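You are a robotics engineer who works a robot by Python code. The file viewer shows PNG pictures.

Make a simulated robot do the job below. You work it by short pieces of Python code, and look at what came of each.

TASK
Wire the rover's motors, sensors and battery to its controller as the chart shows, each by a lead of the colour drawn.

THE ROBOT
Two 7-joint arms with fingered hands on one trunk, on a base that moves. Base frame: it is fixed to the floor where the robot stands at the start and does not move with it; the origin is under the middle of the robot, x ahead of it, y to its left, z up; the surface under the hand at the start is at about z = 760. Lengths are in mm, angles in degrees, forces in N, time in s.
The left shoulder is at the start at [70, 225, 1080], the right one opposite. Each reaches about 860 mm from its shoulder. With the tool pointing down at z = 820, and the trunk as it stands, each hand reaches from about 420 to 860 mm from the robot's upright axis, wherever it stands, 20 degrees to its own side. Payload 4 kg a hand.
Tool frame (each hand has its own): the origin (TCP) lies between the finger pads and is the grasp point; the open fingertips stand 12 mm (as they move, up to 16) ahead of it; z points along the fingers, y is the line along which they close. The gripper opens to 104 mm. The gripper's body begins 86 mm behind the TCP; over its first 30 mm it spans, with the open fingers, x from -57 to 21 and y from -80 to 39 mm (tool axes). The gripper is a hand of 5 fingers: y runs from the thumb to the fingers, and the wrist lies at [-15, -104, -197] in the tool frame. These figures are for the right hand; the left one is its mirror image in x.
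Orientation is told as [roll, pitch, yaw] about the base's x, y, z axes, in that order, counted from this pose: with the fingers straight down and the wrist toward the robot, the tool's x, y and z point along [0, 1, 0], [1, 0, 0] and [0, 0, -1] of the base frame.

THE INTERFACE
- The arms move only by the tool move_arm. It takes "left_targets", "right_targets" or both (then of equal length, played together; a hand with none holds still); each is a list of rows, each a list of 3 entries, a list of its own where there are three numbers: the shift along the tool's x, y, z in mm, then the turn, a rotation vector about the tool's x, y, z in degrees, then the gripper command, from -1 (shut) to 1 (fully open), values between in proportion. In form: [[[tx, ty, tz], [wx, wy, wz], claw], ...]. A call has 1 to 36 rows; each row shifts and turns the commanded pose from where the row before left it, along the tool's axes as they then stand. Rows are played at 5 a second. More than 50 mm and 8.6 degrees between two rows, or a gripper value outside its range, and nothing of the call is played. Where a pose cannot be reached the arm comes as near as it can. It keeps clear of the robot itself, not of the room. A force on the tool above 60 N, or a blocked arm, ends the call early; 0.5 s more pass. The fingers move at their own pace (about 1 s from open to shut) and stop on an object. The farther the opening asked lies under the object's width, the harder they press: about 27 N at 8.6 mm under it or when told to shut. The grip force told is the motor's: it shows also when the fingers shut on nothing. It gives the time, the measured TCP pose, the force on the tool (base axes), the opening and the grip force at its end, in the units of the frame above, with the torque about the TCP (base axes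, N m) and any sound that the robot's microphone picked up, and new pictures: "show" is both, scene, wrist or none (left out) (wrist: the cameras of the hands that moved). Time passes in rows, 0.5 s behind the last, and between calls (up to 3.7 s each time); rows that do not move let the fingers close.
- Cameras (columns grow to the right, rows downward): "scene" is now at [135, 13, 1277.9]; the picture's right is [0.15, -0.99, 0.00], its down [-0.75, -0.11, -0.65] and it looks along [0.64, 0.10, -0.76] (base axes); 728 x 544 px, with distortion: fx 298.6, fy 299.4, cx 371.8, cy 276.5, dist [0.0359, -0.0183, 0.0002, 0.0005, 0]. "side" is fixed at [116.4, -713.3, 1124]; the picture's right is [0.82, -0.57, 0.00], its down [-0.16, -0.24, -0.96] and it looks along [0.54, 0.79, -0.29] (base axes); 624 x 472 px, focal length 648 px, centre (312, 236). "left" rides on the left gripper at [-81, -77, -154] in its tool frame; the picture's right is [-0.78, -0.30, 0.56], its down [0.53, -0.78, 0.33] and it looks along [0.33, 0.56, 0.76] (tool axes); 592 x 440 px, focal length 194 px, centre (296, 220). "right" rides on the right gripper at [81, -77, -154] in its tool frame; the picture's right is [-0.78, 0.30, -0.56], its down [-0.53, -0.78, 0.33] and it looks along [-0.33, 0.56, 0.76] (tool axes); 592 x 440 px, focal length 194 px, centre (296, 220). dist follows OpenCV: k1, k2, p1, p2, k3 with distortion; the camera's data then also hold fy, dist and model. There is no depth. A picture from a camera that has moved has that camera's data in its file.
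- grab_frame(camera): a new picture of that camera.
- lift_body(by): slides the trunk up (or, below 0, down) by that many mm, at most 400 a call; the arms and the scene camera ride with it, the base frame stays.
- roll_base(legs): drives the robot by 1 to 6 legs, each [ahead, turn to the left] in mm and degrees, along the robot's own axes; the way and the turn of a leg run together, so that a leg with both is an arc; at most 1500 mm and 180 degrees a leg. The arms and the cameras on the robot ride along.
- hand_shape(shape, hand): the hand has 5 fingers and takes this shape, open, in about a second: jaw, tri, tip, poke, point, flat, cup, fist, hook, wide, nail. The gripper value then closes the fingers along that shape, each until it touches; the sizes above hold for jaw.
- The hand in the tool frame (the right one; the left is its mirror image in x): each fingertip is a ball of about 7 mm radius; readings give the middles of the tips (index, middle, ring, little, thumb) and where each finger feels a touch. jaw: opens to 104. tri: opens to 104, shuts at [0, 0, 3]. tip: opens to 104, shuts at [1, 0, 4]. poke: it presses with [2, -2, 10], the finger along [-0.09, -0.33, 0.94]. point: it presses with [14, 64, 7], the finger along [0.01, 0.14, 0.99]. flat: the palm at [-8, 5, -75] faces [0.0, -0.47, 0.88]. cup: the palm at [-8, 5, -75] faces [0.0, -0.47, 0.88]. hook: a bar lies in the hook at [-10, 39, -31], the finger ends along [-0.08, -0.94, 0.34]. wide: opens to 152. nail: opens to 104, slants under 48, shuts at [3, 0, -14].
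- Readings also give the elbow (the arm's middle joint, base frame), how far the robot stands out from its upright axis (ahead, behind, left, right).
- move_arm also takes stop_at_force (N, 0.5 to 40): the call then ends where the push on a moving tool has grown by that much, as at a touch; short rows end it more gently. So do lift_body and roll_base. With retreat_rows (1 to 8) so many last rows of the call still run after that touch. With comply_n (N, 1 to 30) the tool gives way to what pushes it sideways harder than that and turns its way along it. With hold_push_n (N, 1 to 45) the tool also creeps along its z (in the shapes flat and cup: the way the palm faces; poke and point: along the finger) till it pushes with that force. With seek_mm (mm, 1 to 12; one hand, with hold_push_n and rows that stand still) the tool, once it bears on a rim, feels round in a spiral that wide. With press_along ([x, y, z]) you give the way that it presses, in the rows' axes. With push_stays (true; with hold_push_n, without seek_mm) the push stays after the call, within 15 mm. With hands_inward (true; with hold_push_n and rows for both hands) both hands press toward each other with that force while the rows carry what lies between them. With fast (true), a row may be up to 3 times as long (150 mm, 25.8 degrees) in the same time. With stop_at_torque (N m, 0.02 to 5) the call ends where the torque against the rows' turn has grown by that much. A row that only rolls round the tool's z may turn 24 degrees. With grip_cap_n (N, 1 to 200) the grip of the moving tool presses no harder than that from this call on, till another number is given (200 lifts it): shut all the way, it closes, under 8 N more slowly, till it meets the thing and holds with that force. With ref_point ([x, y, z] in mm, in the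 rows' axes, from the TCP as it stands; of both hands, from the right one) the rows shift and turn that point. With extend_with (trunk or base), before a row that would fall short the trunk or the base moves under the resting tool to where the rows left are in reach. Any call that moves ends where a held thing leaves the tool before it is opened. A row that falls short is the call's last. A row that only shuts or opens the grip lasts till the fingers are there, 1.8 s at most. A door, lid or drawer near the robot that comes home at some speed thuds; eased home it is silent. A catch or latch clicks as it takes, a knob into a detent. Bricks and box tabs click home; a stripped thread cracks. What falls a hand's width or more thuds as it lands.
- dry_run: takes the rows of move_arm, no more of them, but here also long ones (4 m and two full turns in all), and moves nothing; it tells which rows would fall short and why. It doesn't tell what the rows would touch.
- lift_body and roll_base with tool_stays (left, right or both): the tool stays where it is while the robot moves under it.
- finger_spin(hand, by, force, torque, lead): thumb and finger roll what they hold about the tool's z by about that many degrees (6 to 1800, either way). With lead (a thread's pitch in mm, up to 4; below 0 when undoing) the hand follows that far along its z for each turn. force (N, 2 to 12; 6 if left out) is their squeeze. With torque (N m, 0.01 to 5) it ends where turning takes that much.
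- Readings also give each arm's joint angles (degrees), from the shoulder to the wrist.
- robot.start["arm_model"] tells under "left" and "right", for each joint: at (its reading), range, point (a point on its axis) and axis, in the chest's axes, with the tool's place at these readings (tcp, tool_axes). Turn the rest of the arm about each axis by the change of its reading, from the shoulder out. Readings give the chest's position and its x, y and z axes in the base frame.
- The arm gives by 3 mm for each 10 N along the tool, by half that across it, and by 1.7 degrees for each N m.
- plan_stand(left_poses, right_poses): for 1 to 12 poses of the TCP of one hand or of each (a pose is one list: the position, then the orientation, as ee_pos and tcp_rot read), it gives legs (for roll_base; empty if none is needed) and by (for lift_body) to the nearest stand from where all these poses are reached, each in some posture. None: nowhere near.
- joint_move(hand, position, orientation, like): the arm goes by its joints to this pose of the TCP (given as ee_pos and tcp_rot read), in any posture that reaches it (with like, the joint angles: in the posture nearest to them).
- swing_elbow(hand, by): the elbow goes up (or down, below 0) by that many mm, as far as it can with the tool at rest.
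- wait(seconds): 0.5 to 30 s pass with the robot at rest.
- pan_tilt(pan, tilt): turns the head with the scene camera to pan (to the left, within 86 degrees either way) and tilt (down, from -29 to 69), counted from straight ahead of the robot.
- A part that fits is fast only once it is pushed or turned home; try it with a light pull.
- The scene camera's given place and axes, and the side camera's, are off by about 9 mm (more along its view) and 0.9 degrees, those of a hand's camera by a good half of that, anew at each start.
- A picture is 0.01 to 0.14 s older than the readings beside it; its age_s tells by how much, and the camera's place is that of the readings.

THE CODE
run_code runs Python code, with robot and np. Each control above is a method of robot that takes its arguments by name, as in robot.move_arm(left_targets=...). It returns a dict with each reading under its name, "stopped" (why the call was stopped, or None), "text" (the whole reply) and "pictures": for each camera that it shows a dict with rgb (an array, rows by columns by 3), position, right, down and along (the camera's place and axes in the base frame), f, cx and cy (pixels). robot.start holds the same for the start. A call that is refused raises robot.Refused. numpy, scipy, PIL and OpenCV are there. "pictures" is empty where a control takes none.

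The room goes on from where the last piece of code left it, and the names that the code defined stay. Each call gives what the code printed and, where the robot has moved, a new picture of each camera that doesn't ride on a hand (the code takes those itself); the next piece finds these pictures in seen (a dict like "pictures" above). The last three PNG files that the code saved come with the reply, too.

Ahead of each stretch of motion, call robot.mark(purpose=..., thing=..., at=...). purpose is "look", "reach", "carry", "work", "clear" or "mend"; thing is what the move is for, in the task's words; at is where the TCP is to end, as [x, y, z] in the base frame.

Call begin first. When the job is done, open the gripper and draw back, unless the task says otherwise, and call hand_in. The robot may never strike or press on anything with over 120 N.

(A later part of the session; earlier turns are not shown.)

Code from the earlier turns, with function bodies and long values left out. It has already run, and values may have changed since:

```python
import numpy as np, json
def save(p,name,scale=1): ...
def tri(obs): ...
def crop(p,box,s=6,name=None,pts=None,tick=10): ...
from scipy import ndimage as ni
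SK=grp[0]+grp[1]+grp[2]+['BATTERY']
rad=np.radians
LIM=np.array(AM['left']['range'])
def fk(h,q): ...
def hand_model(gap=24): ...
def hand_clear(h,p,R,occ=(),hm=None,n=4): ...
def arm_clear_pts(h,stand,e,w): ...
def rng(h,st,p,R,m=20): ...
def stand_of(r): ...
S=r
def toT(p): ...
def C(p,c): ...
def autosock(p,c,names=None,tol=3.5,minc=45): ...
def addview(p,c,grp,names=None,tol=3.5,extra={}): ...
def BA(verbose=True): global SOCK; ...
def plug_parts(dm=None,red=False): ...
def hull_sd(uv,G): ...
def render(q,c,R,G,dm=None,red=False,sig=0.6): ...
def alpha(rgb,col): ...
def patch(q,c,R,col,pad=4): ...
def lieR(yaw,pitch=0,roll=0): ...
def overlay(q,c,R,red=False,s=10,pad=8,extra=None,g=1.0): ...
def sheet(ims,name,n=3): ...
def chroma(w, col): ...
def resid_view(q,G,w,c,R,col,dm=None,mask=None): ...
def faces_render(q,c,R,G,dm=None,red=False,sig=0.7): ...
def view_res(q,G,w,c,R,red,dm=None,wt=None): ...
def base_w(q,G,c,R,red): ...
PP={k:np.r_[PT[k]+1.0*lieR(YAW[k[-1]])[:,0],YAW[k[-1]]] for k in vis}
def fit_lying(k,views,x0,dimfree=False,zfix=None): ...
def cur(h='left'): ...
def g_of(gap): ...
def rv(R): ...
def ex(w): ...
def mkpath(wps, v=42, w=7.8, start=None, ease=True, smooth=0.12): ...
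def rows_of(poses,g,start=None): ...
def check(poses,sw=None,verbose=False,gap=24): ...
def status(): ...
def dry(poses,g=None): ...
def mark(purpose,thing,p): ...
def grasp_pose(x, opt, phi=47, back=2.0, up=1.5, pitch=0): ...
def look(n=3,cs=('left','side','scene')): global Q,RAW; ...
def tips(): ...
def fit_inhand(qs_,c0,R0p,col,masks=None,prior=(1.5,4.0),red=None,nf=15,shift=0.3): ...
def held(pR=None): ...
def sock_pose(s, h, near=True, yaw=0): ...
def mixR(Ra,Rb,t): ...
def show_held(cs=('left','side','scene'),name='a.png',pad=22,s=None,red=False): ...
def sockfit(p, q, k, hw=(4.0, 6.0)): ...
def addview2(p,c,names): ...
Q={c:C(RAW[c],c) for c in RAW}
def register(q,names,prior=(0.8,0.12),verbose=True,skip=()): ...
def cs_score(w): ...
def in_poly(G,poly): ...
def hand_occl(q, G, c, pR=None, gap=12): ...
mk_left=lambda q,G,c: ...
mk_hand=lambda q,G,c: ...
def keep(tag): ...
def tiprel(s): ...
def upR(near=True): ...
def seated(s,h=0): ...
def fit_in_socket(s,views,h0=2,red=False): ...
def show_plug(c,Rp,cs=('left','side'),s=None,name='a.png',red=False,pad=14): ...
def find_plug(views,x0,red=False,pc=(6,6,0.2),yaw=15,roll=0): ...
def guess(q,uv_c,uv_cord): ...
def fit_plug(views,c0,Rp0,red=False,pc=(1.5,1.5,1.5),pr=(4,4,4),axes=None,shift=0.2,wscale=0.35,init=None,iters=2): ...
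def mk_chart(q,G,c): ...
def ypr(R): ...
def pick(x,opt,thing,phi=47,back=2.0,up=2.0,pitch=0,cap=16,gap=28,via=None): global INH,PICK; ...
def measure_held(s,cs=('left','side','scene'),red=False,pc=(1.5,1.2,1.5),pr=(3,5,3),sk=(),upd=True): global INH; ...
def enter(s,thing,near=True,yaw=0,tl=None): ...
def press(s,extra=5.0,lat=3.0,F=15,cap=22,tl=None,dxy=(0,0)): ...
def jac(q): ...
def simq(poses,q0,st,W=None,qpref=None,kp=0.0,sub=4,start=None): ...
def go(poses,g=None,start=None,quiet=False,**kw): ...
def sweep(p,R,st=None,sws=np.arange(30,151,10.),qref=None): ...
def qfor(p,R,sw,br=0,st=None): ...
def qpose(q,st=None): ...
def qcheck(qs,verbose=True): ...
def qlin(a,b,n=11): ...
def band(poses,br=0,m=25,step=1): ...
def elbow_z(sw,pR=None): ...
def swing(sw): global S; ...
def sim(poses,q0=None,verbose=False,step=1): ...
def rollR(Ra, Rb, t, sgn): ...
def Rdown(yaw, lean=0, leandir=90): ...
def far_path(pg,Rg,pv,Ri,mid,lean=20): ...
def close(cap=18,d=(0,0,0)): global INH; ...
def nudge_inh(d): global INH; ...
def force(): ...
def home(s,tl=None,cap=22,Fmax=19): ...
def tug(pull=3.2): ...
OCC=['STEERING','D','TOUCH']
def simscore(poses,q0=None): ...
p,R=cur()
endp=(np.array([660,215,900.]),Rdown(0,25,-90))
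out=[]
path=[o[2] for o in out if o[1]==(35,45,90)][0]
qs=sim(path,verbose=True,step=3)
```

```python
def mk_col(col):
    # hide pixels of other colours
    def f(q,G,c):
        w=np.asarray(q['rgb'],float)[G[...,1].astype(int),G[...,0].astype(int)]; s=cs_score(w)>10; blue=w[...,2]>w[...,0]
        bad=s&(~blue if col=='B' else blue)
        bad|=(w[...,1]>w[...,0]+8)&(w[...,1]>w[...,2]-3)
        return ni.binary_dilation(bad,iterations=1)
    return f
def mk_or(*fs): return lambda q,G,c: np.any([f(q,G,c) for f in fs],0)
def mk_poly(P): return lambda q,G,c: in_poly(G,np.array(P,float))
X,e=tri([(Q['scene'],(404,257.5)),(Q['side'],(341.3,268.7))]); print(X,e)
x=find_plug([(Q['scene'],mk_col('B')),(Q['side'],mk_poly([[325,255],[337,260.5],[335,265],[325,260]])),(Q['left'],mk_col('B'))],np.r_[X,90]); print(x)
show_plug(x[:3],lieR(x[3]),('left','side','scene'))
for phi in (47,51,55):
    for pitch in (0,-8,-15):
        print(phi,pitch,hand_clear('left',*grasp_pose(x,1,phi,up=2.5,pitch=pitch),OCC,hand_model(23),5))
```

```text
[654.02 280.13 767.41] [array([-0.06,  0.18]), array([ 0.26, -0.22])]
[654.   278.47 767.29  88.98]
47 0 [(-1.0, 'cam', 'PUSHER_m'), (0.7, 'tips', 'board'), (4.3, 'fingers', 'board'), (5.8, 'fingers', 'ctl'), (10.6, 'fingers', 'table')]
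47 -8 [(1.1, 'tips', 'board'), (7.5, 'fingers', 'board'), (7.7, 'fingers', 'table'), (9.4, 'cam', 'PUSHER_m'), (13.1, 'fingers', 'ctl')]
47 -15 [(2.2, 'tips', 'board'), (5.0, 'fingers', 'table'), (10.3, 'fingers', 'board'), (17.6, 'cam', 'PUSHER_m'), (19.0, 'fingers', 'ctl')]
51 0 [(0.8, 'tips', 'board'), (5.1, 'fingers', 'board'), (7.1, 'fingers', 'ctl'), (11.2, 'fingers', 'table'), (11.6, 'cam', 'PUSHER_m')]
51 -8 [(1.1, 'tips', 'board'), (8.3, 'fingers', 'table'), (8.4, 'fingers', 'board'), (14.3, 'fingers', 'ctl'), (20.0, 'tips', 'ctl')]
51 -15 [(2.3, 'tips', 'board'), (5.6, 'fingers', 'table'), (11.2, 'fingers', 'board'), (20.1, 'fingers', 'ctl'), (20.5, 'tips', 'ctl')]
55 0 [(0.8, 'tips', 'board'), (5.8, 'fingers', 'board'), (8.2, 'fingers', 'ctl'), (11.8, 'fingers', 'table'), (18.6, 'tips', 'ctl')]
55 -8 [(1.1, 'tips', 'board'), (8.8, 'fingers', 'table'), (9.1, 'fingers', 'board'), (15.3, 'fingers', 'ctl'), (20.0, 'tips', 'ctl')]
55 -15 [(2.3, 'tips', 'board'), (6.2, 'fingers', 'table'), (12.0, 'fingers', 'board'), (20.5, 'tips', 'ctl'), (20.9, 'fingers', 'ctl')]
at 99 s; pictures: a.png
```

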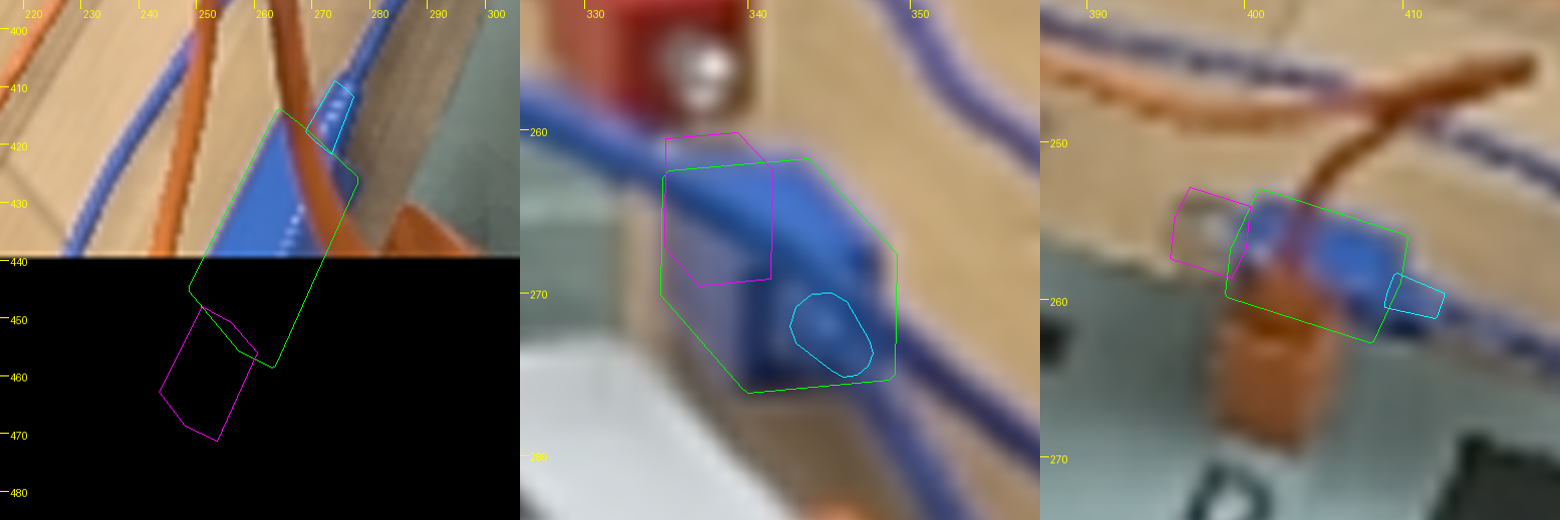

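```python
x=np.array([654.,278.5,767,89]); xg=x+[1.2,0,0,0]
pg,Rg=grasp_pose(xg,1,51,up=2.5,pitch=-5); print(hand_clear('left',pg,Rg,OCC,hand_model(22),5))
ph=pg+[3,-28,45]
path=mkpath([(np.array([640,185,920.]),Rdown(-25,9,90)),(np.array([662,215,875.]),mixR(Rdown(0,0),Rg,0.75)),(ph,Rg)],v=35)
sim(path+mkpath([(pg,Rg)],start=(ph,Rg),v=20),verbose=True,step=2); dry(path)
mark('reach','blue lead of the touch sensor: its other plug',pg)
go(path,g_of(22.5))
look(); keep('B4L hover'); Q['left']=register(Q['left'],SK)[0]
x2=find_plug([(Q['left'],mk_col('B'))],x); print(x2)
show_plug(x2[:3],lieR(x2[3]),('left','side','scene')); save(Q['left'],'l.png',2)
```

```text
[(2.6, 'tips', 'board'), (7.8, 'fingers', 'board'), (9.2, 'fingers', 'table'), (13.0, 'fingers', 'ctl'), (17.9, 'cam', 'PUSHER_m')]
0 [609. 160. 929.] sw 97 [ 56.  79. -88. 106.  30.   4.  60.] room 139 body 152 (84.1, 'cam', 'chart')
2 [624. 171. 927.] sw 96 [ 68.  78. -96. 110.  36. -15.  62.] room 135 body 152 (99.8, 'tips', 'ctl')
4 [637. 182. 922.] sw 94 [ 72.  74. -95. 111.  42. -35.  65.] room 140 body 149 (98.3, 'tips', 'ctl')
6 [647. 191. 915.] sw 93 [ 75.  68. -96. 109.  41. -54.  69.] room 141 body 144 (92.9, 'tips', 'plugD')
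8 [656. 199. 902.] sw 94 [ 76.  59. -97. 105.  39. -72.  72.] room 133 body 136 (85.2, 'tips', 'plugD')
10 [662. 211. 882.] sw 97 [  76.   50. -100.   96.   39.  -85.   74.] room 124 body 126 (69.2, 'tips', 'ctl')
12 [660. 238. 833.] sw 101 [  72.   44. -105.   88.   36.  -88.   73.] room 115 body 118 (31.0, 'tips', 'ctl')
14 [658. 252. 809.] sw 103 [  69.   43. -107.   85.   35.  -87.   73.] room 106 body 116 (22.7, 'fingers', 'ctl')
16 [656. 270. 779.] sw 105 [  66.   43. -108.   82.   33.  -83.   75.] room 98 body 116 (4.5, 'tips', 'board')
17 [655. 274. 772.] sw 105 [  65.   43. -108.   81.   32.  -82.   76.] room 97 body 116 (1.6, 'tips', 'board')
n=18 room 97@17 body 116 joint 26(j6)@11 hand (1.6, 'tips', 'board')@17 max dq 10 end sw 105 [  65.   43. -108.   81.   32.  -82.   76.]
every row is in reach
t 102.2 stop: None | p [659.1  247.59 816.7 ] F [-0.35  0.41 -0.5 ] Tq [ 0.   -0.01  0.04] gap 20.2 gf 0.1 
  q [69.8, 43.2, -105.8, 86.1, 34.5, -88.4, 72.8] sw 102 arm clear 107 chest z 1238.9 tips [-0.3, 17.8, 4.4] [0.2, -20.3, 3.0]
   left joints allow a turn about the tool's z of : [130.0, -90.0]
  err [ 0.75  1.17 -0.35] [-0.01 -0.3  -0.11]
reg [-0.15 -1.24  0.71] [ 0.02 -0.04  0.07] {'1': (-0.1, -0.2), '3': (0.0, 0.2), 'PUSHER': (0.0, -0.1)}
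[654.26 279.29 767.08  88.21]
at 102 s; pictures: scene, side, a.png, l.png
```

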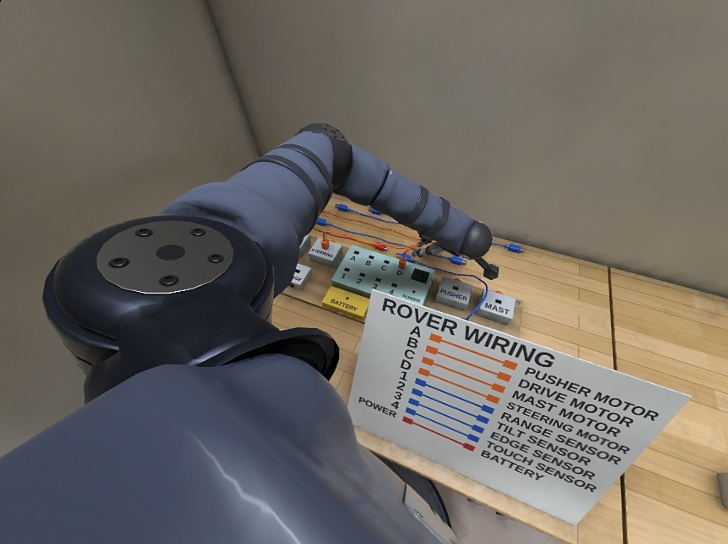

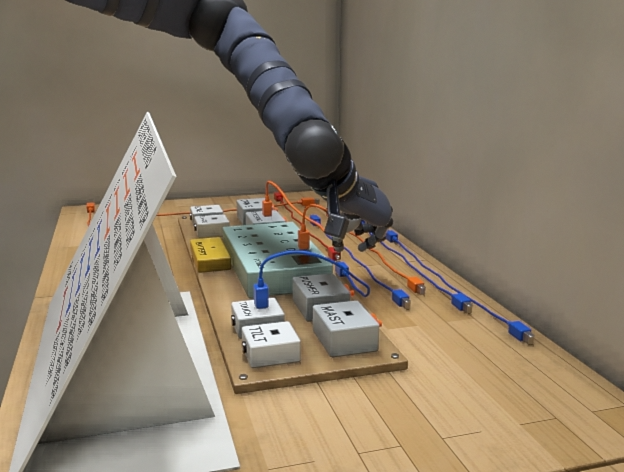

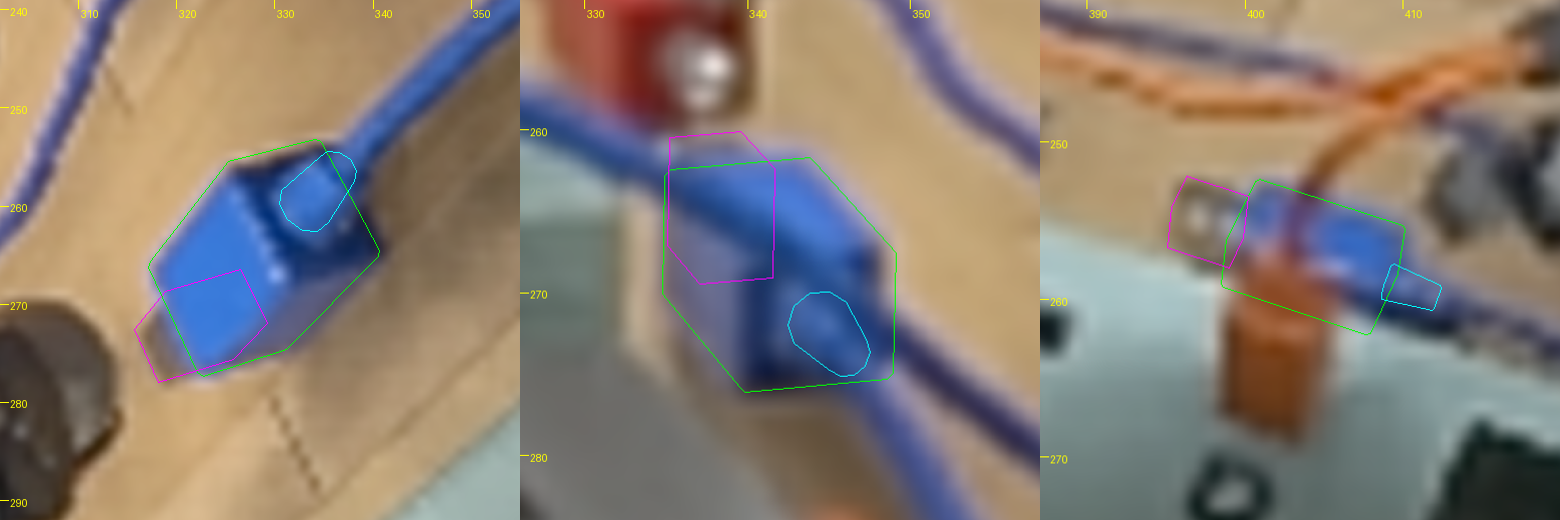

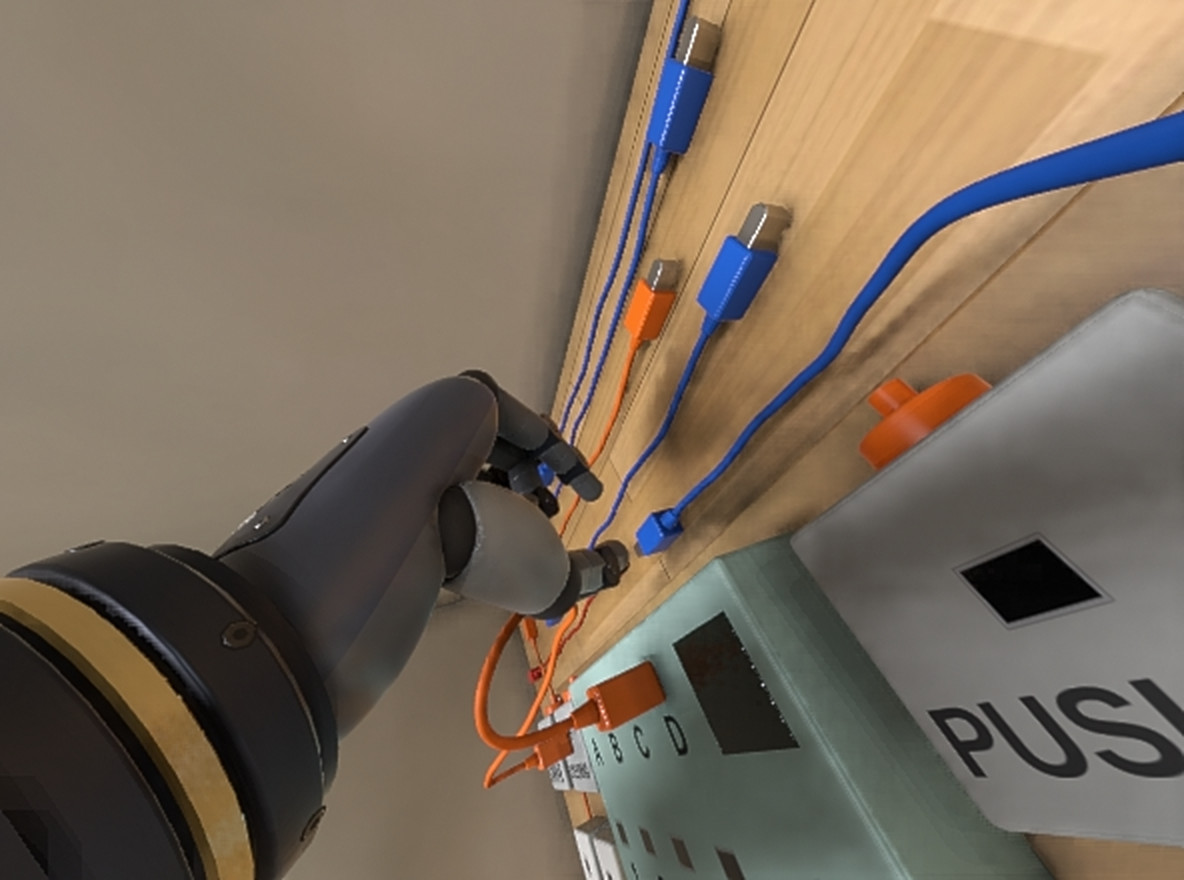

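```python
x=np.array([654.1,278.9,767,88.6]); xg=x+[2.2,0,0,0]
pg,Rg=grasp_pose(xg,1,51,up=2.5,pitch=-5)
go(mkpath([(pg+[0.5,-6,20],Rg),(pg+[0,-1,13],Rg)],v=14),quiet=True); p,R=cur(); print(p-pg,S['stopped'])
go(mkpath([(pg+[0.4*(p-pg)[0],0,0],Rg)],v=3,ease=False),stop_at_force=2.5); PICK=(x,1,pg,Rg)
look(); e=[[t] for t in tips()[[0,4]]]; print(tips()[[0,4]])
sheet([overlay(Q[k],x[:3],lieR(x[3]),pad=25,extra=e,g=1.3) for k in ('left',)],'a.png')
```

```text
[ 0.92 -1.46 11.35] None
t 104.8 stop: None | p [658.13 275.42 773.4 ] F [0.82 0.7  1.8 ] Tq [ 0.01 -0.02  0.01] gap 20.6 gf 0.1 
  q [65.8, 43.9, -108.2, 82.4, 32.0, -82.4, 75.0] sw 105 arm clear 97 chest z 1239.4 tips [-0.2, 17.1, 4.9] [-0.5, -19.4, 2.8]
   left_touch : [[-2.5, 19.3, 12.3], None, None, None, None]
   left joints allow a turn about the tool's z of : [120.0, -80.0]
  err [1.34 0.6  1.35] [ 0.    0.1  -0.11]
[[674.88 277.91 767.96]
 [638.63 277.31 772.64]]
at 105 s; pictures: scene, side, a.png
```

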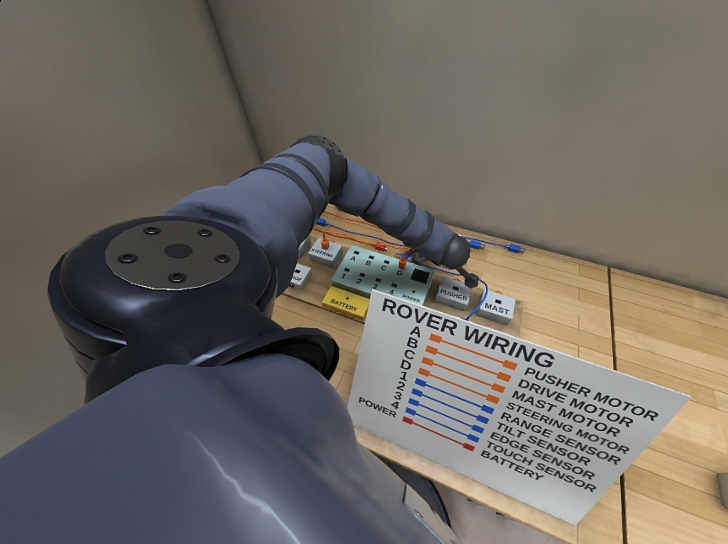

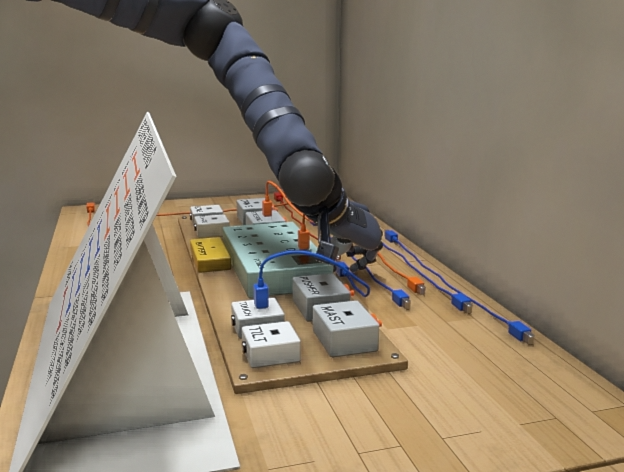

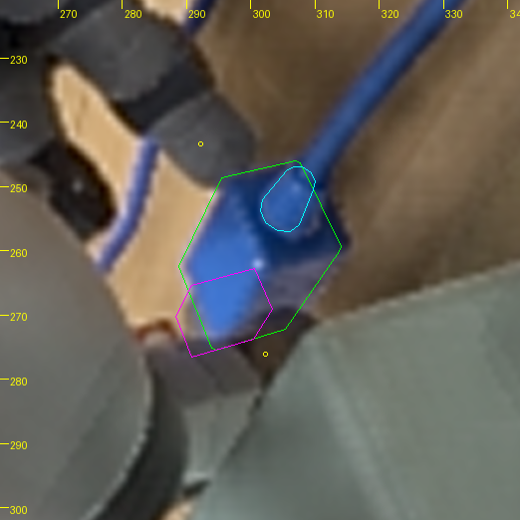

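```python
p,R=cur(); it=tips()[0]; Rr=ex(np.array([0,1.,0])*rad(-3)); p2=it+Rr@(p-it)+[-1.2,0,0]; R2=Rr@R
print((np.array(S['left_fingertips'])@R2.T+p2)[[0,4]],hand_clear('left',p2,R2,OCC,hand_model(21)))
go([(p2,R2)],quiet=True); close(18)
look(); keep('B4L closed'); show_held(('left',))
p,R=cur(); pi,Ri=sock_pose('4',0); print(pi,hand_clear('left',pi,Ri,OCC)); ph,_=sock_pose('4',24)
path=mkpath([(p+[2,-8,20],R),(p+[4,-45,62],R),(np.array([625,200,900.]),mixR(R,Ri,0.35)),(np.array([520,235,890.]),mixR(R,Ri,0.8)),(np.array([490,275,875.]),Ri),(ph+[-4,0,10],Ri),(ph,Ri)],v=30,w=7)
sim(path,verbose=True,step=2); dry(path)
```

```text
[[673.68 277.91 767.96]
 [637.23 277.31 770.74]] [(4.4, 'tips', 'board'), (8.1, 'fingers', 'board'), (10.7, 'fingers', 'table'), (11.5, 'fingers', 'ctl')]
t 106.7 stop: None | p [657.31 274.41 771.3 ] F [0.35 0.85 0.4 ] Tq [-0.02  0.05  0.01] gap 12.6 gf 18.2 
  q [65.2, 43.8, -108.6, 83.5, 29.3, -83.7, 78.0] sw 105 arm clear 92 chest z 1239.4 tips [0.5, 11.8, 4.2] [0.2, -12.7, 2.0]
   left_mean force : [1.6, -0.45, 0.78]
   left_touch : [[-1.3, 8.0, 4.2], None, None, None, [0.1, -7.5, 2.2]]
   right_mean force : [-0.2, -0.09, -0.02]
   left joints allow a turn about the tool's z of : [130.0, -80.0]
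  err [-0.85 -0.92 -1.7 ] [ 0.3  -0.11 -0.01]
in hand [ 1.24 -1.3   5.45]
[529.2  271.12 830.31] [(6.3, 'curled', 'ctl'), (9.4, 'tips', 'ctl'), (17.5, 'fingers', 'ctl'), (20.9, 'fingers', 'plugD')]
0 [659. 269. 786.] sw 105 [  67.   44. -108.   84.   30.  -85.   77.] room 97 body 117 (11.1, 'tips', 'board')
2 [661. 232. 830.] sw 102 [  71.   42. -106.   87.   34.  -91.   74.] room 108 body 116 (30.5, 'tips', 'ctl')
4 [654. 213. 867.] sw 98 [  74.   49. -101.   97.   36.  -87.   77.] room 121 body 125 (52.4, 'tips', 'ctl')
6 [635. 201. 896.] sw 94 [ 75.  57. -97. 108.  38. -81.  82.] room 123 body 134 (73.6, 'tips', 'plugD')
8 [611. 201. 900.] sw 93 [ 72.  66. -95. 116.  36. -71.  89.] room 107 body 142 (72.3, 'tips', 'plugD')
10 [574. 211. 897.] sw 95 [ 66.  77. -95. 124.  29. -56. 100.] room 72 body 151 (64.9, 'tips', 'plugD')
12 [536. 226. 893.] sw 100 [ 59.  87. -97. 129.  13. -39. 117.] room 52 body 156 (50.5, 'wrist', 'chart')
14 [506. 250. 886.] sw 110 [  54.   94. -105.  127.  -27.  -25.  156.] room 83 body 157 (44.2, 'cam', 'chart')
16 [492. 275. 874.] sw 119 [  55.   94. -117.  120.  -80.  -28.  210.] room 132 body 157 (49.5, 'curled', 'ctl')
18 [529. 271. 854.] sw 118 [  56.   89. -115.  112.  -82.  -26.  216.] room 141 body 157 (27.3, 'tips', 'plugD')
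n=19 room 52@12 body 116 joint -44(j7)@18 hand (11.1, 'tips', 'board')@0 max dq 34 end sw 118 [  56.   89. -115.  112.  -82.  -26.  216.]
every row is in reach
at 107 s; pictures: scene, side, a.png
```

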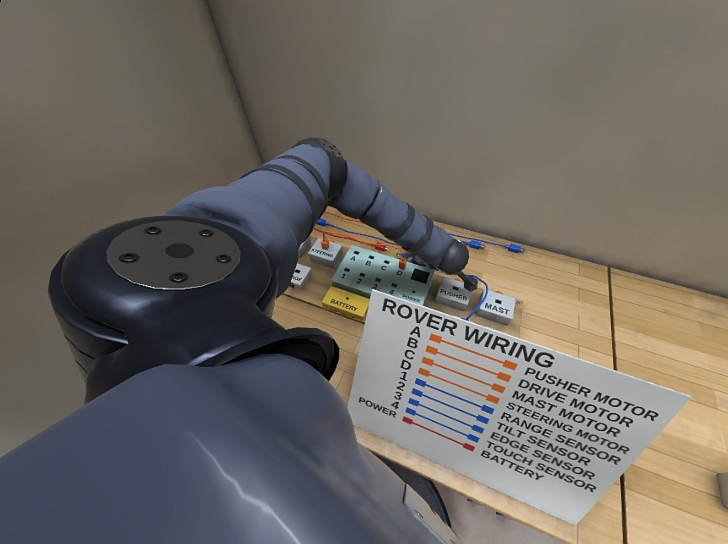

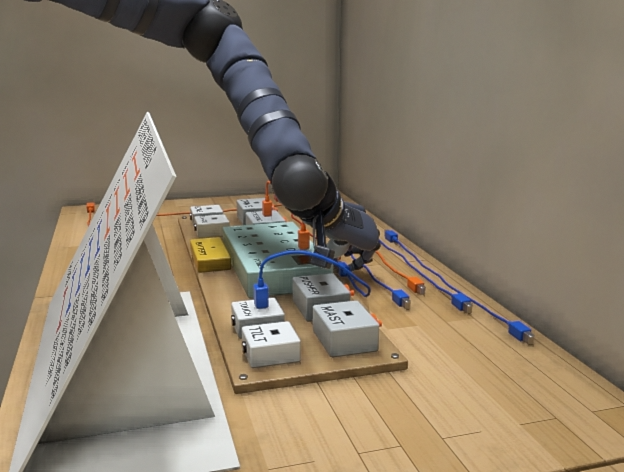

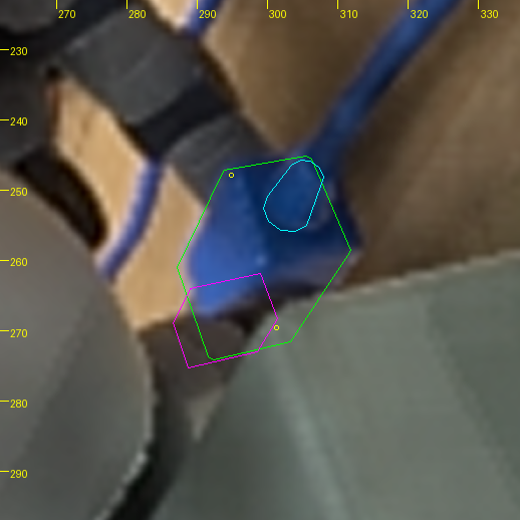

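```python
def pitchR(R,a): return ex(np.array([0,1.,0])*rad(-a))@R   # tips the top toward the robot
p,R=cur(); A=[(p+[2,-8,20],R),(p+[4,-45,62],R),(np.array([650,225,900.]),mixR(R,Ri,0.2))]
for pt in (0,12,24):
    Bp=[(np.array([600,290,965.]),pitchR(mixR(R,Ri,0.55),pt*0.6)),(np.array([520,350,965.]),pitchR(mixR(R,Ri,0.9),pt)),(np.array([500,310,905.]),pitchR(Ri,pt)),(ph+[-4,2,12],pitchR(Ri,pt*0.2)),(ph,Ri)]
    pa=mkpath(A+Bp,v=35,w=7.5); print(pt,'direct',end=' '); sim(pa)
    pb=mkpath(Bp,start=A[-1],v=35,w=7.5)
    for sw in (45,60): print(pt,sw,end=' '); sim(pb,qfor(*A[-1],sw))
```

```text
0 direct n=19 room 97@0 body 116 joint 17(j4)@11 hand (13.2, 'tips', 'board')@0 max dq 25 end sw 118 [  48.   89. -107.  112.   98.   26.   36.]
0 45 n=14 room 59@0 body 40 joint 15(j6)@0 hand (27.3, 'tips', 'plugD')@13 max dq 11 end sw 12 [-21.  10.  37. 112.  68. -63.   6.]
0 60 n=14 room 90@0 body 120 joint -26(j3)@13 hand (27.3, 'tips', 'plugD')@13 max dq 29 end sw 87 [ 132.  115. -173.  112.    8.    0.  109.]
12 direct n=19 room 97@0 body 116 joint -26(j3)@18 hand (13.3, 'tips', 'board')@0 max dq 15 end sw 87 [ 132.  115. -173.  112.   16.    0.  101.]
12 45 n=14 room 58@0 body 55 joint 14(j4)@6 hand (27.3, 'tips', 'plugD')@13 max dq 13 end sw 26 [-27.  19.  31. 112.  73. -51.  10.]
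12 60 n=14 room 89@0 body 117 joint -26(j3)@13 hand (27.3, 'tips', 'plugD')@13 max dq 34 end sw 87 [ 132.  115. -173.  112.  -55.    0.  173.]
24 direct n=20 room 97@0 body 99 joint -26(j3)@19 hand (13.7, 'tips', 'board')@0 max dq 18 end sw 87 [ 132.  115. -173.  112.  -25.    0.  143.]
24 45 n=16 room 56@0 body 68 joint 9(j1)@9 hand (27.3, 'tips', 'plugD')@15 max dq 27 end sw 67 [-42.  50.  14. 112.  85. -17.  22.]
24 60 n=16 room 86@0 body 120 joint -44(j7)@15 hand (27.3, 'tips', 'plugD')@15 max dq 27 end sw 118 [ 27.  89. -86. 112. -82. -26. 216.]
at 107 s; pictures: none, as the robot has not moved
```

```python
mark('carry','blue plug into socket 4',pi)
pa=mkpath(A,v=30,w=7); sim(pa); go(pa,quiet=True); swing(43)
pt=15
Bp=[(np.array([600,290,960.]),pitchR(mixR(R,Ri,0.55),pt*0.6)),(np.array([525,350,955.]),pitchR(mixR(R,Ri,0.9),pt)),(np.array([500,310,900.]),pitchR(Ri,pt)),(ph+[-4,2,12],pitchR(Ri,pt*0.2)),(ph,Ri)]
pb=mkpath(Bp,v=35,w=7.5); qs=sim(pb); dry(pb)
if np.minimum(qs-LIM[:,0],LIM[:,1]-qs).min()>5:
    go(pb); look(); keep('4 hover'); measure_held('4'); save(Q['left'],'l.png',2)
```

```text
n=7 room 96@0 body 115 joint 25(j6)@3 hand (10.1, 'tips', 'board')@0 max dq 6 end sw 95 [ 76.  56. -99. 104.  38. -85.  77.]
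swing by -186.93991042564096
t 110.9 stop: None | p [647.04 225.   901.4 ] F [-0.1   0.28  1.  ] Tq [-0.02 -0.02 -0.02] gap 12.6 gf 17.9 
  q [25.7, 36.9, -26.2, 105.1, 5.2, -101.5, 39.2] sw 44 arm clear 48 chest z 1240.0 tips [-1.0, 12.2, 4.2] [-0.4, -11.8, 2.0]
   left_touch : [[-1.0, 9.6, 5.0], None, None, None, [-0.5, -6.4, 2.9]]
n=14 room 55@0 body 60 joint 14(j4)@5 hand (27.3, 'tips', 'plugD')@13 max dq 14 end sw 33 [-30.  24.  28. 112.  75. -46.  12.]
every row is in reach
t 114.1 stop: None | p [528.57 270.59 852.8 ] F [ 0.89 -0.76  0.  ] Tq [-0.    0.03 -0.01] gap 12.4 gf 18.7 
  q [-31.2, 25.4, 26.5, 112.2, 76.1, -43.6, 13.1] sw 35 arm clear 138 chest z 1240.0 tips [-1.0, 12.2, 4.2] [-0.4, -13.8, 3.3]
   left_touch : [[-0.9, 8.8, 4.1], None, None, None, [-0.9, -7.5, 3.3]]
   left joints allow a turn about the tool's z of : [180.0, -150.0]
  err [-0.62 -0.54 -1.51] [-0.1   0.02 -0.11]
reg [-1.08  0.13 -1.08] [-0.14 -0.04  0.04] {'POWER': (0.0, 0.0), 'PUSHER': (0.1, 0.0), 'MAST': (-0.1, 0.1)}
shift [-0.24 -0.27  3.  ] turn [ 0.76 -0.48 -1.28] tip-sock [-0.67 -0.52 14.  ] in hand [-1.26 -1.53  3.77]
at 114 s; pictures: scene, side, a.png, l.png
```

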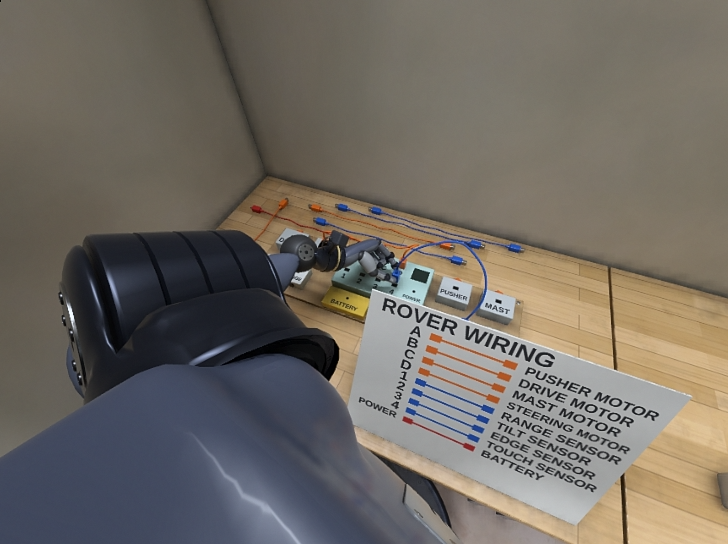

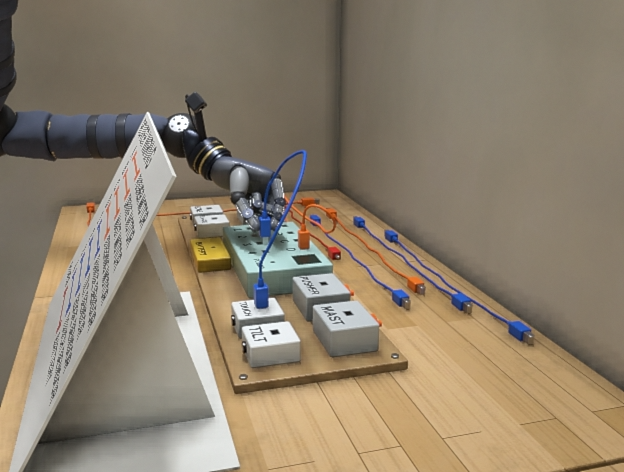

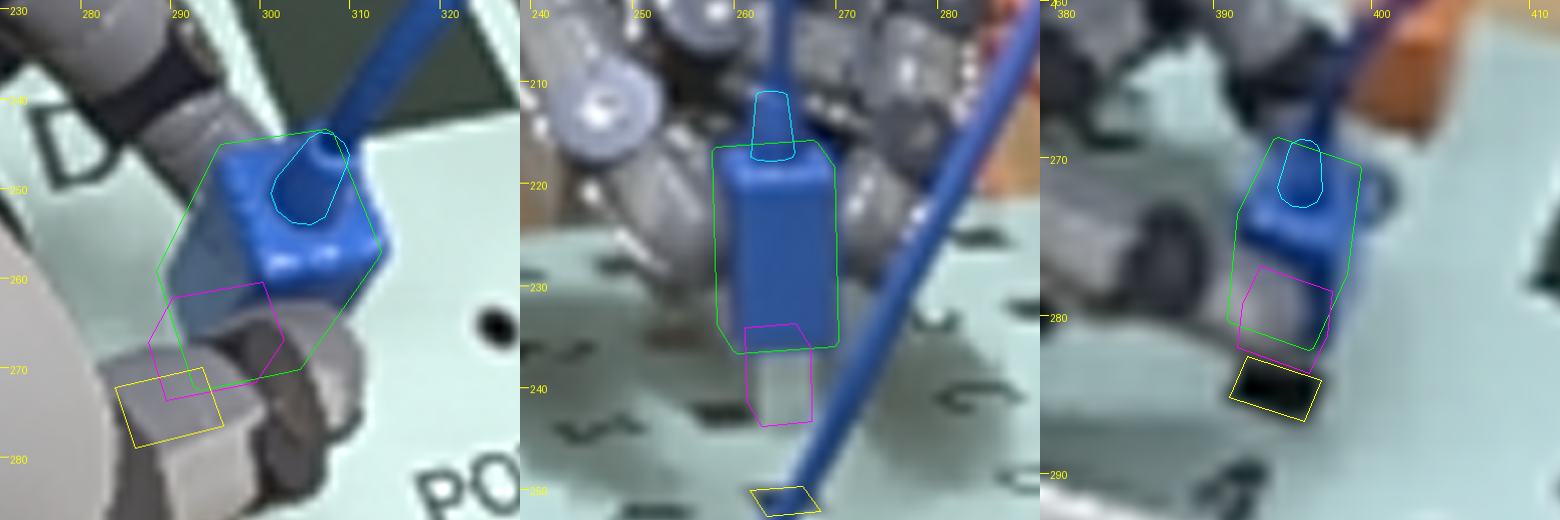

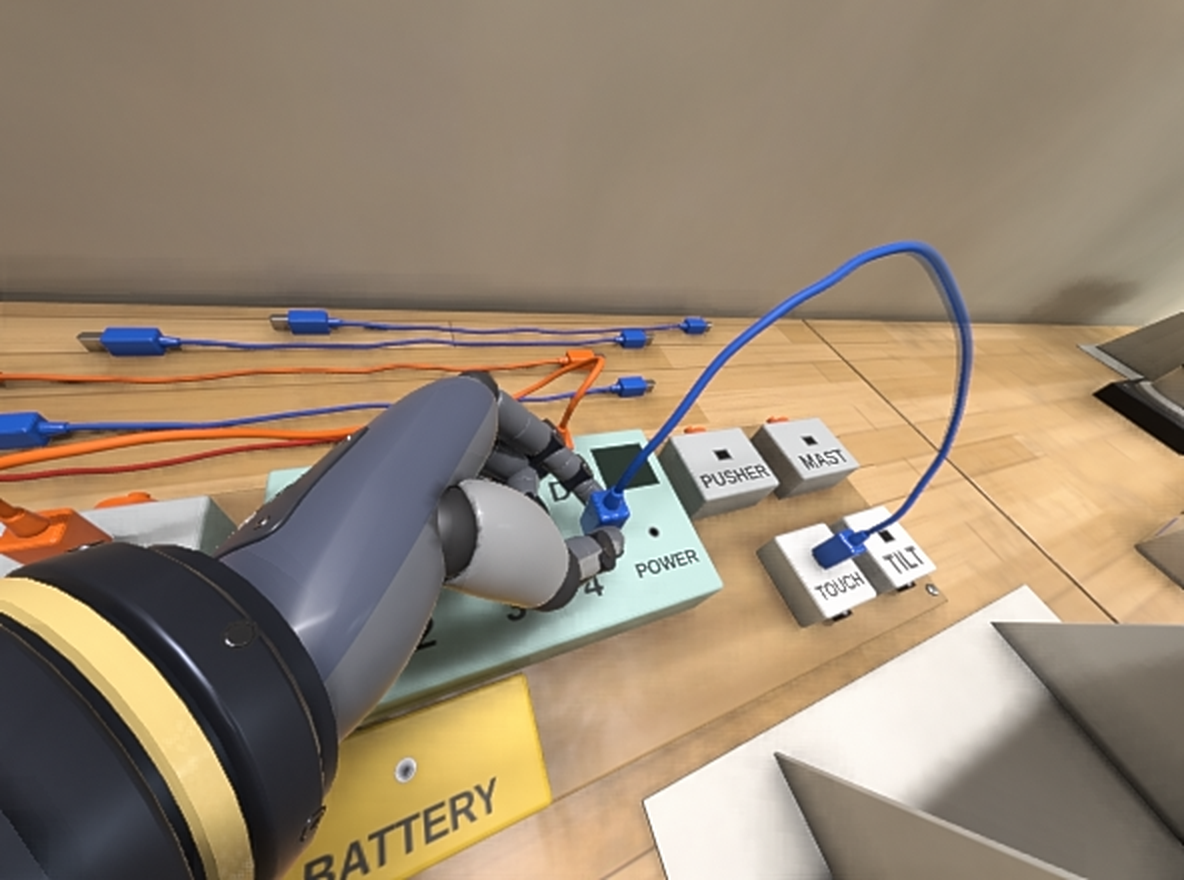

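```python
enter('4','blue plug into socket 4')
if tiprel('4')[2]<-2.5: print(home('4'))
look(); keep('4 home'); measure_held('4',upd=False,pr=(3,8,3))
```

```text
before [0.43 0.32 4.55] None
t 117.0 stop: stopped in row 6 (left hand): the force on the tool changed by as much as was asked; the commanded pose now lies on the row's line, as far along as the tool got | p [529.49 272.89 834.7 ] F [-0.73  1.23 -2.4 ] Tq [0.01 0.07 0.02] gap 12.8 gf 16.2 
  q [-30.6, 24.0, 25.5, 109.2, 77.0, -41.9, 10.3] sw 34 arm clear 137 chest z 1240.0 tips [-2.4, 11.8, 3.4] [-0.4, -13.8, 3.3]
   left_touch : [[-2.9, 8.5, 4.2], None, None, None, [-0.6, -7.7, 3.5]]
   left joints allow a turn about the tool's z of : [180.0, -150.0]
   stopped in row 6 (left hand) : the force on the tool changed by as much as was asked; the commanded pose now lies on the row's line, as far along as the tool got
  err [0.19 1.36 5.45] [ 0.2 -0.  -0. ]
tip [ 0.27  1.52 -4.07]
  tip [ 0.    1.01 -7.85] F [-0.76  1.33  8.8 ] grip 21.9 None None
  tip [  2.48   0.08 -12.06] F [-1.17  2.24 11.4 ] grip 21.9 snap None
snap
reg [-0.56  0.4  -0.4 ] [-0.05  0.01  0.03] {'POWER': (-0.1, 0.1), 'PUSHER': (0.1, -0.0), 'MAST': (0.0, 0.0)}
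shift [-0.96 -1.28  0.8 ] turn [0.29 0.03 2.35] tip-sock [  1.51  -1.07 -11.26] in hand [-2.7  -2.46  4.29]
at 119 s; pictures: scene, side, a.png
```

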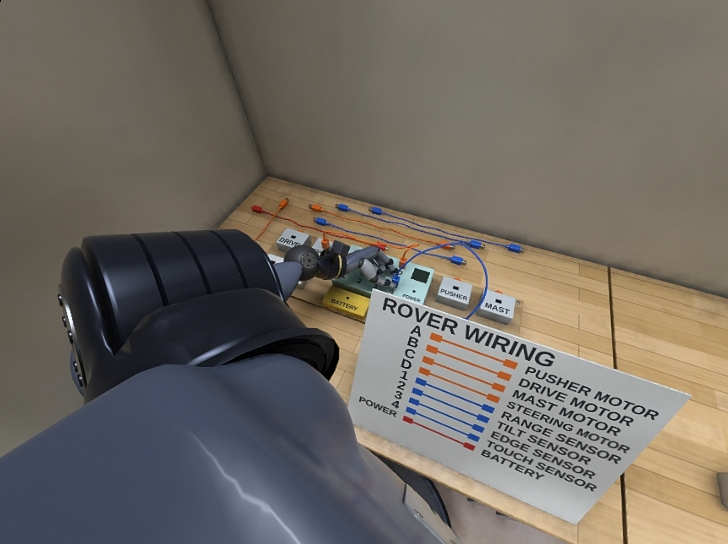

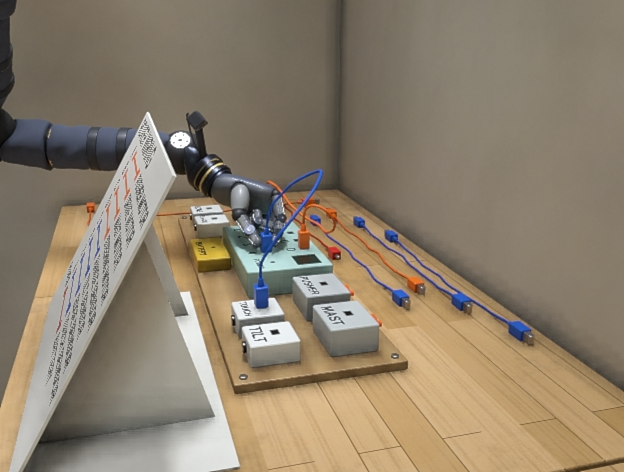

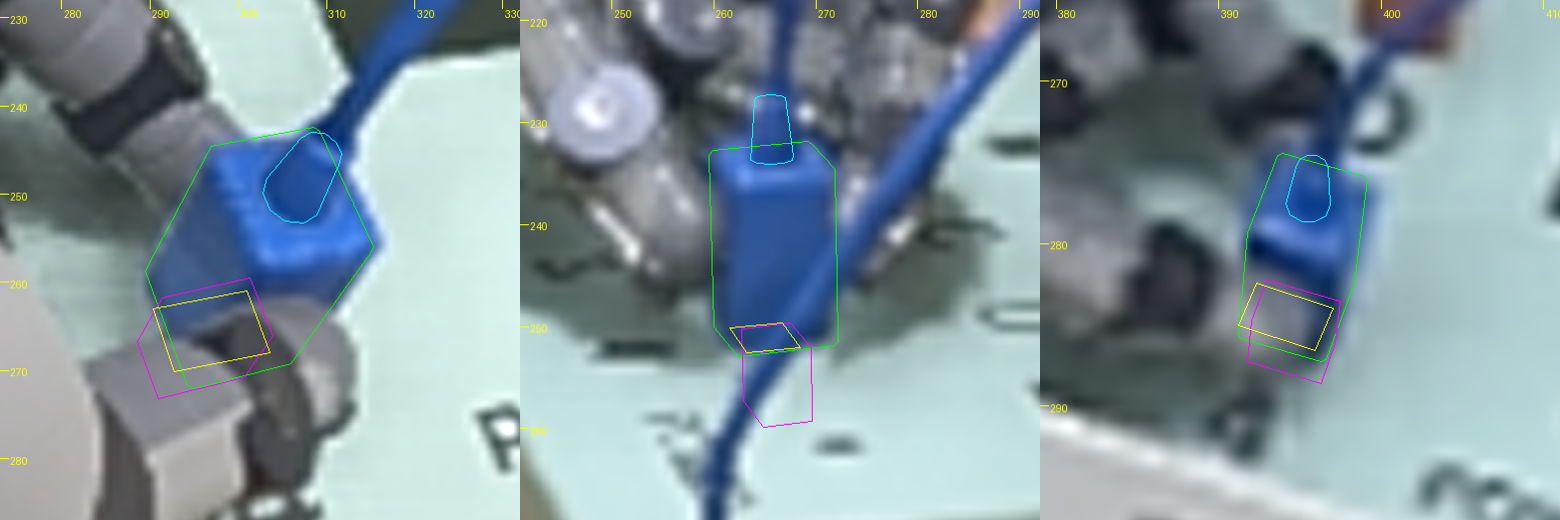

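```python
print(tug()); OCC=['STEERING','D','TOUCH','4']
x=PP['B1L'].copy()
for phi,pt in ((47,0),(51,0),(51,-3),(49,-3)): print(phi,pt,hand_clear('left',*grasp_pose(x,1,phi,up=2.5,pitch=pt),OCC,hand_model(26),4))
pg,Rg=grasp_pose(x,1,51,up=2.5); ph=pg+[6,-15,62]
p,R=cur()
path=mkpath([(p-R[:,2]*22+[0,0,4],R),(p-R[:,2]*45+[0,0,35],R),(np.array([600,400,945.]),mixR(R,Rg,0.35)),(np.array([700,510,915.]),mixR(R,Rg,0.8)),(ph,Rg)],v=38,w=7.8)
sim(path+mkpath([(pg,Rg)],start=(ph,Rg),v=20),verbose=True,step=3); dry(path)
```

```text
tug: rose 3.2 of 11.0 F [-0.74  0.94 -6.39] no stop
True
47 0 [(-5.2, 'cam', 'ctl'), (10.3, 'fingers', 'table'), (26.5, 'flange', 'plugSTEERING'), (32.7, 'curled', 'table')]
51 0 [(7.3, 'cam', 'ctl'), (10.9, 'fingers', 'table'), (30.5, 'flange', 'plugSTEERING'), (33.8, 'curled', 'table')]
51 -3 [(9.8, 'fingers', 'table'), (11.8, 'cam', 'ctl'), (32.5, 'curled', 'table'), (37.1, 'fingers', 'board')]
49 -3 [(5.6, 'cam', 'ctl'), (9.5, 'fingers', 'table'), (31.9, 'curled', 'table'), (35.3, 'flange', 'plugSTEERING')]
0 [531. 286. 844.] sw 36 [-32.  25.  28. 110.  78. -43.  11.] room 147 body 76 (4.5, 'tips', 'plug4')
3 [546. 337. 921.] sw 43 [-37.  36.  39. 120.  71. -53.  27.] room 180 body 101 (89.0, 'tips', 'plug4')
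6 [606. 407. 945.] sw 51 [-35.  53.  41. 115.  60. -62.  32.] room 175 body 130 (112.7, 'tips', 'plugSTEERING')
9 [676. 473. 933.] sw 66 [-29.  69.  28. 102.  47. -61.  34.] room 166 body 149 (108.6, 'tips', 'plugSTEERING')
12 [700. 523. 893.] sw 80 [-11.  77.  -5.  95.  28. -62.  42.] room 175 body 153 (96.0, 'palm', 'back')
15 [697. 542. 826.] sw 74 [ -2.  65. -17.  86.  10. -64.  40.] room 166 body 142 (61.0, 'cam', 'ctl')
18 [693. 554. 779.] sw 73 [ -1.  61. -19.  79.   5. -59.  42.] room 132 body 136 (14.3, 'cam', 'ctl')
19 [692. 555. 772.] sw 72 [ -1.  60. -19.  78.   4. -58.  42.] room 125 body 135 (7.3, 'cam', 'ctl')
n=20 room 125@19 body 76 joint 24(j4)@3 hand (4.5, 'tips', 'plug4')@0 max dq 13 end sw 72 [ -1.  60. -19.  78.   4. -58.  42.]
every row is in reach
at 121 s; pictures: scene, side
```

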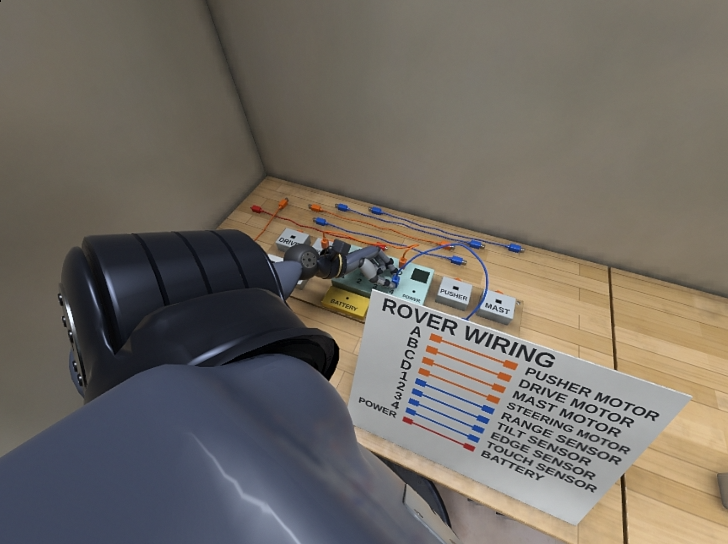

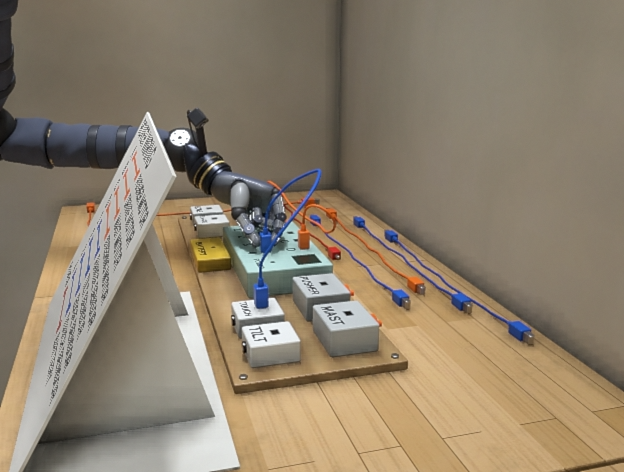

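```python
def tug(pull=3.0,k=0.62):
    p,R=cur(); F=force(); up=k*(F[2]+pull)+0.5; n=max(3,int(np.ceil(up/2.8)))
    ps=[(p+np.array([F[0]*0.2,F[1]*0.2,up])*(i+1)/n,R) for i in range(n)]; go(ps+[ps[-1]]*2,quiet=True)
    if force()[2]>-1.5 and cur()[0][2]-p[2]<4.0:
        p2,_=cur(); go([(p2+[0,0,min(0.62*(force()[2]+pull),3.5)],R)]*3,quiet=True)
    print('tug: rose',round(cur()[0][2]-p[2],1),'F',force()); return force()[2]<-1.5
def release(path,thing,nxt,at,n=3,gap=27):
    p,R=cur(); mark('clear',thing,path[n-1][0]); go([(p+[0,0,-1],R)]*2+path[:n],g_of(gap),quiet=True)
    if S['stopped']: status(); return
    mark('reach',nxt,at); go(path[n:])
release(path,'blue plug in socket 4','blue lead for the edge sensor: its left plug',pg)
look(); keep('B1L hover'); Q['left']=register(Q['left'],SK)[0]
x2=find_plug([(Q['left'],mk_col('B'))],x); print(x2,x)
show_plug(x2[:3],lieR(x2[3]),('left',)); save(Q['left'],'l.png',2)
```

```text
t 127.1 stop: None | p [698.67 540.77 833.9 ] F [ 0.47  0.47 -0.5 ] Tq [-0.02 -0.02  0.02] gap 28.0 gf 0.0 
  q [-1.4, 65.8, -16.7, 86.9, 10.3, -64.4, 39.9] sw 74 arm clear 166 chest z 1239.8 tips [-0.1, 20.1, 4.2] [-0.2, -20.8, 2.9]
   left joints allow a turn about the tool's z of : [120.0, -120.0]
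  err [ 0.62  0.55 -0.16] [-0.  -0.  -0.1]
reg [-0.75  0.31  0.75] [-0.07 -0.02  0.04] {'DRIVE': (-0.0, 0.1)}
[692.78 561.21 767.1   89.43] [692.12 559.3  767.    89.09]
at 127 s; pictures: scene, side, a.png, l.png
```

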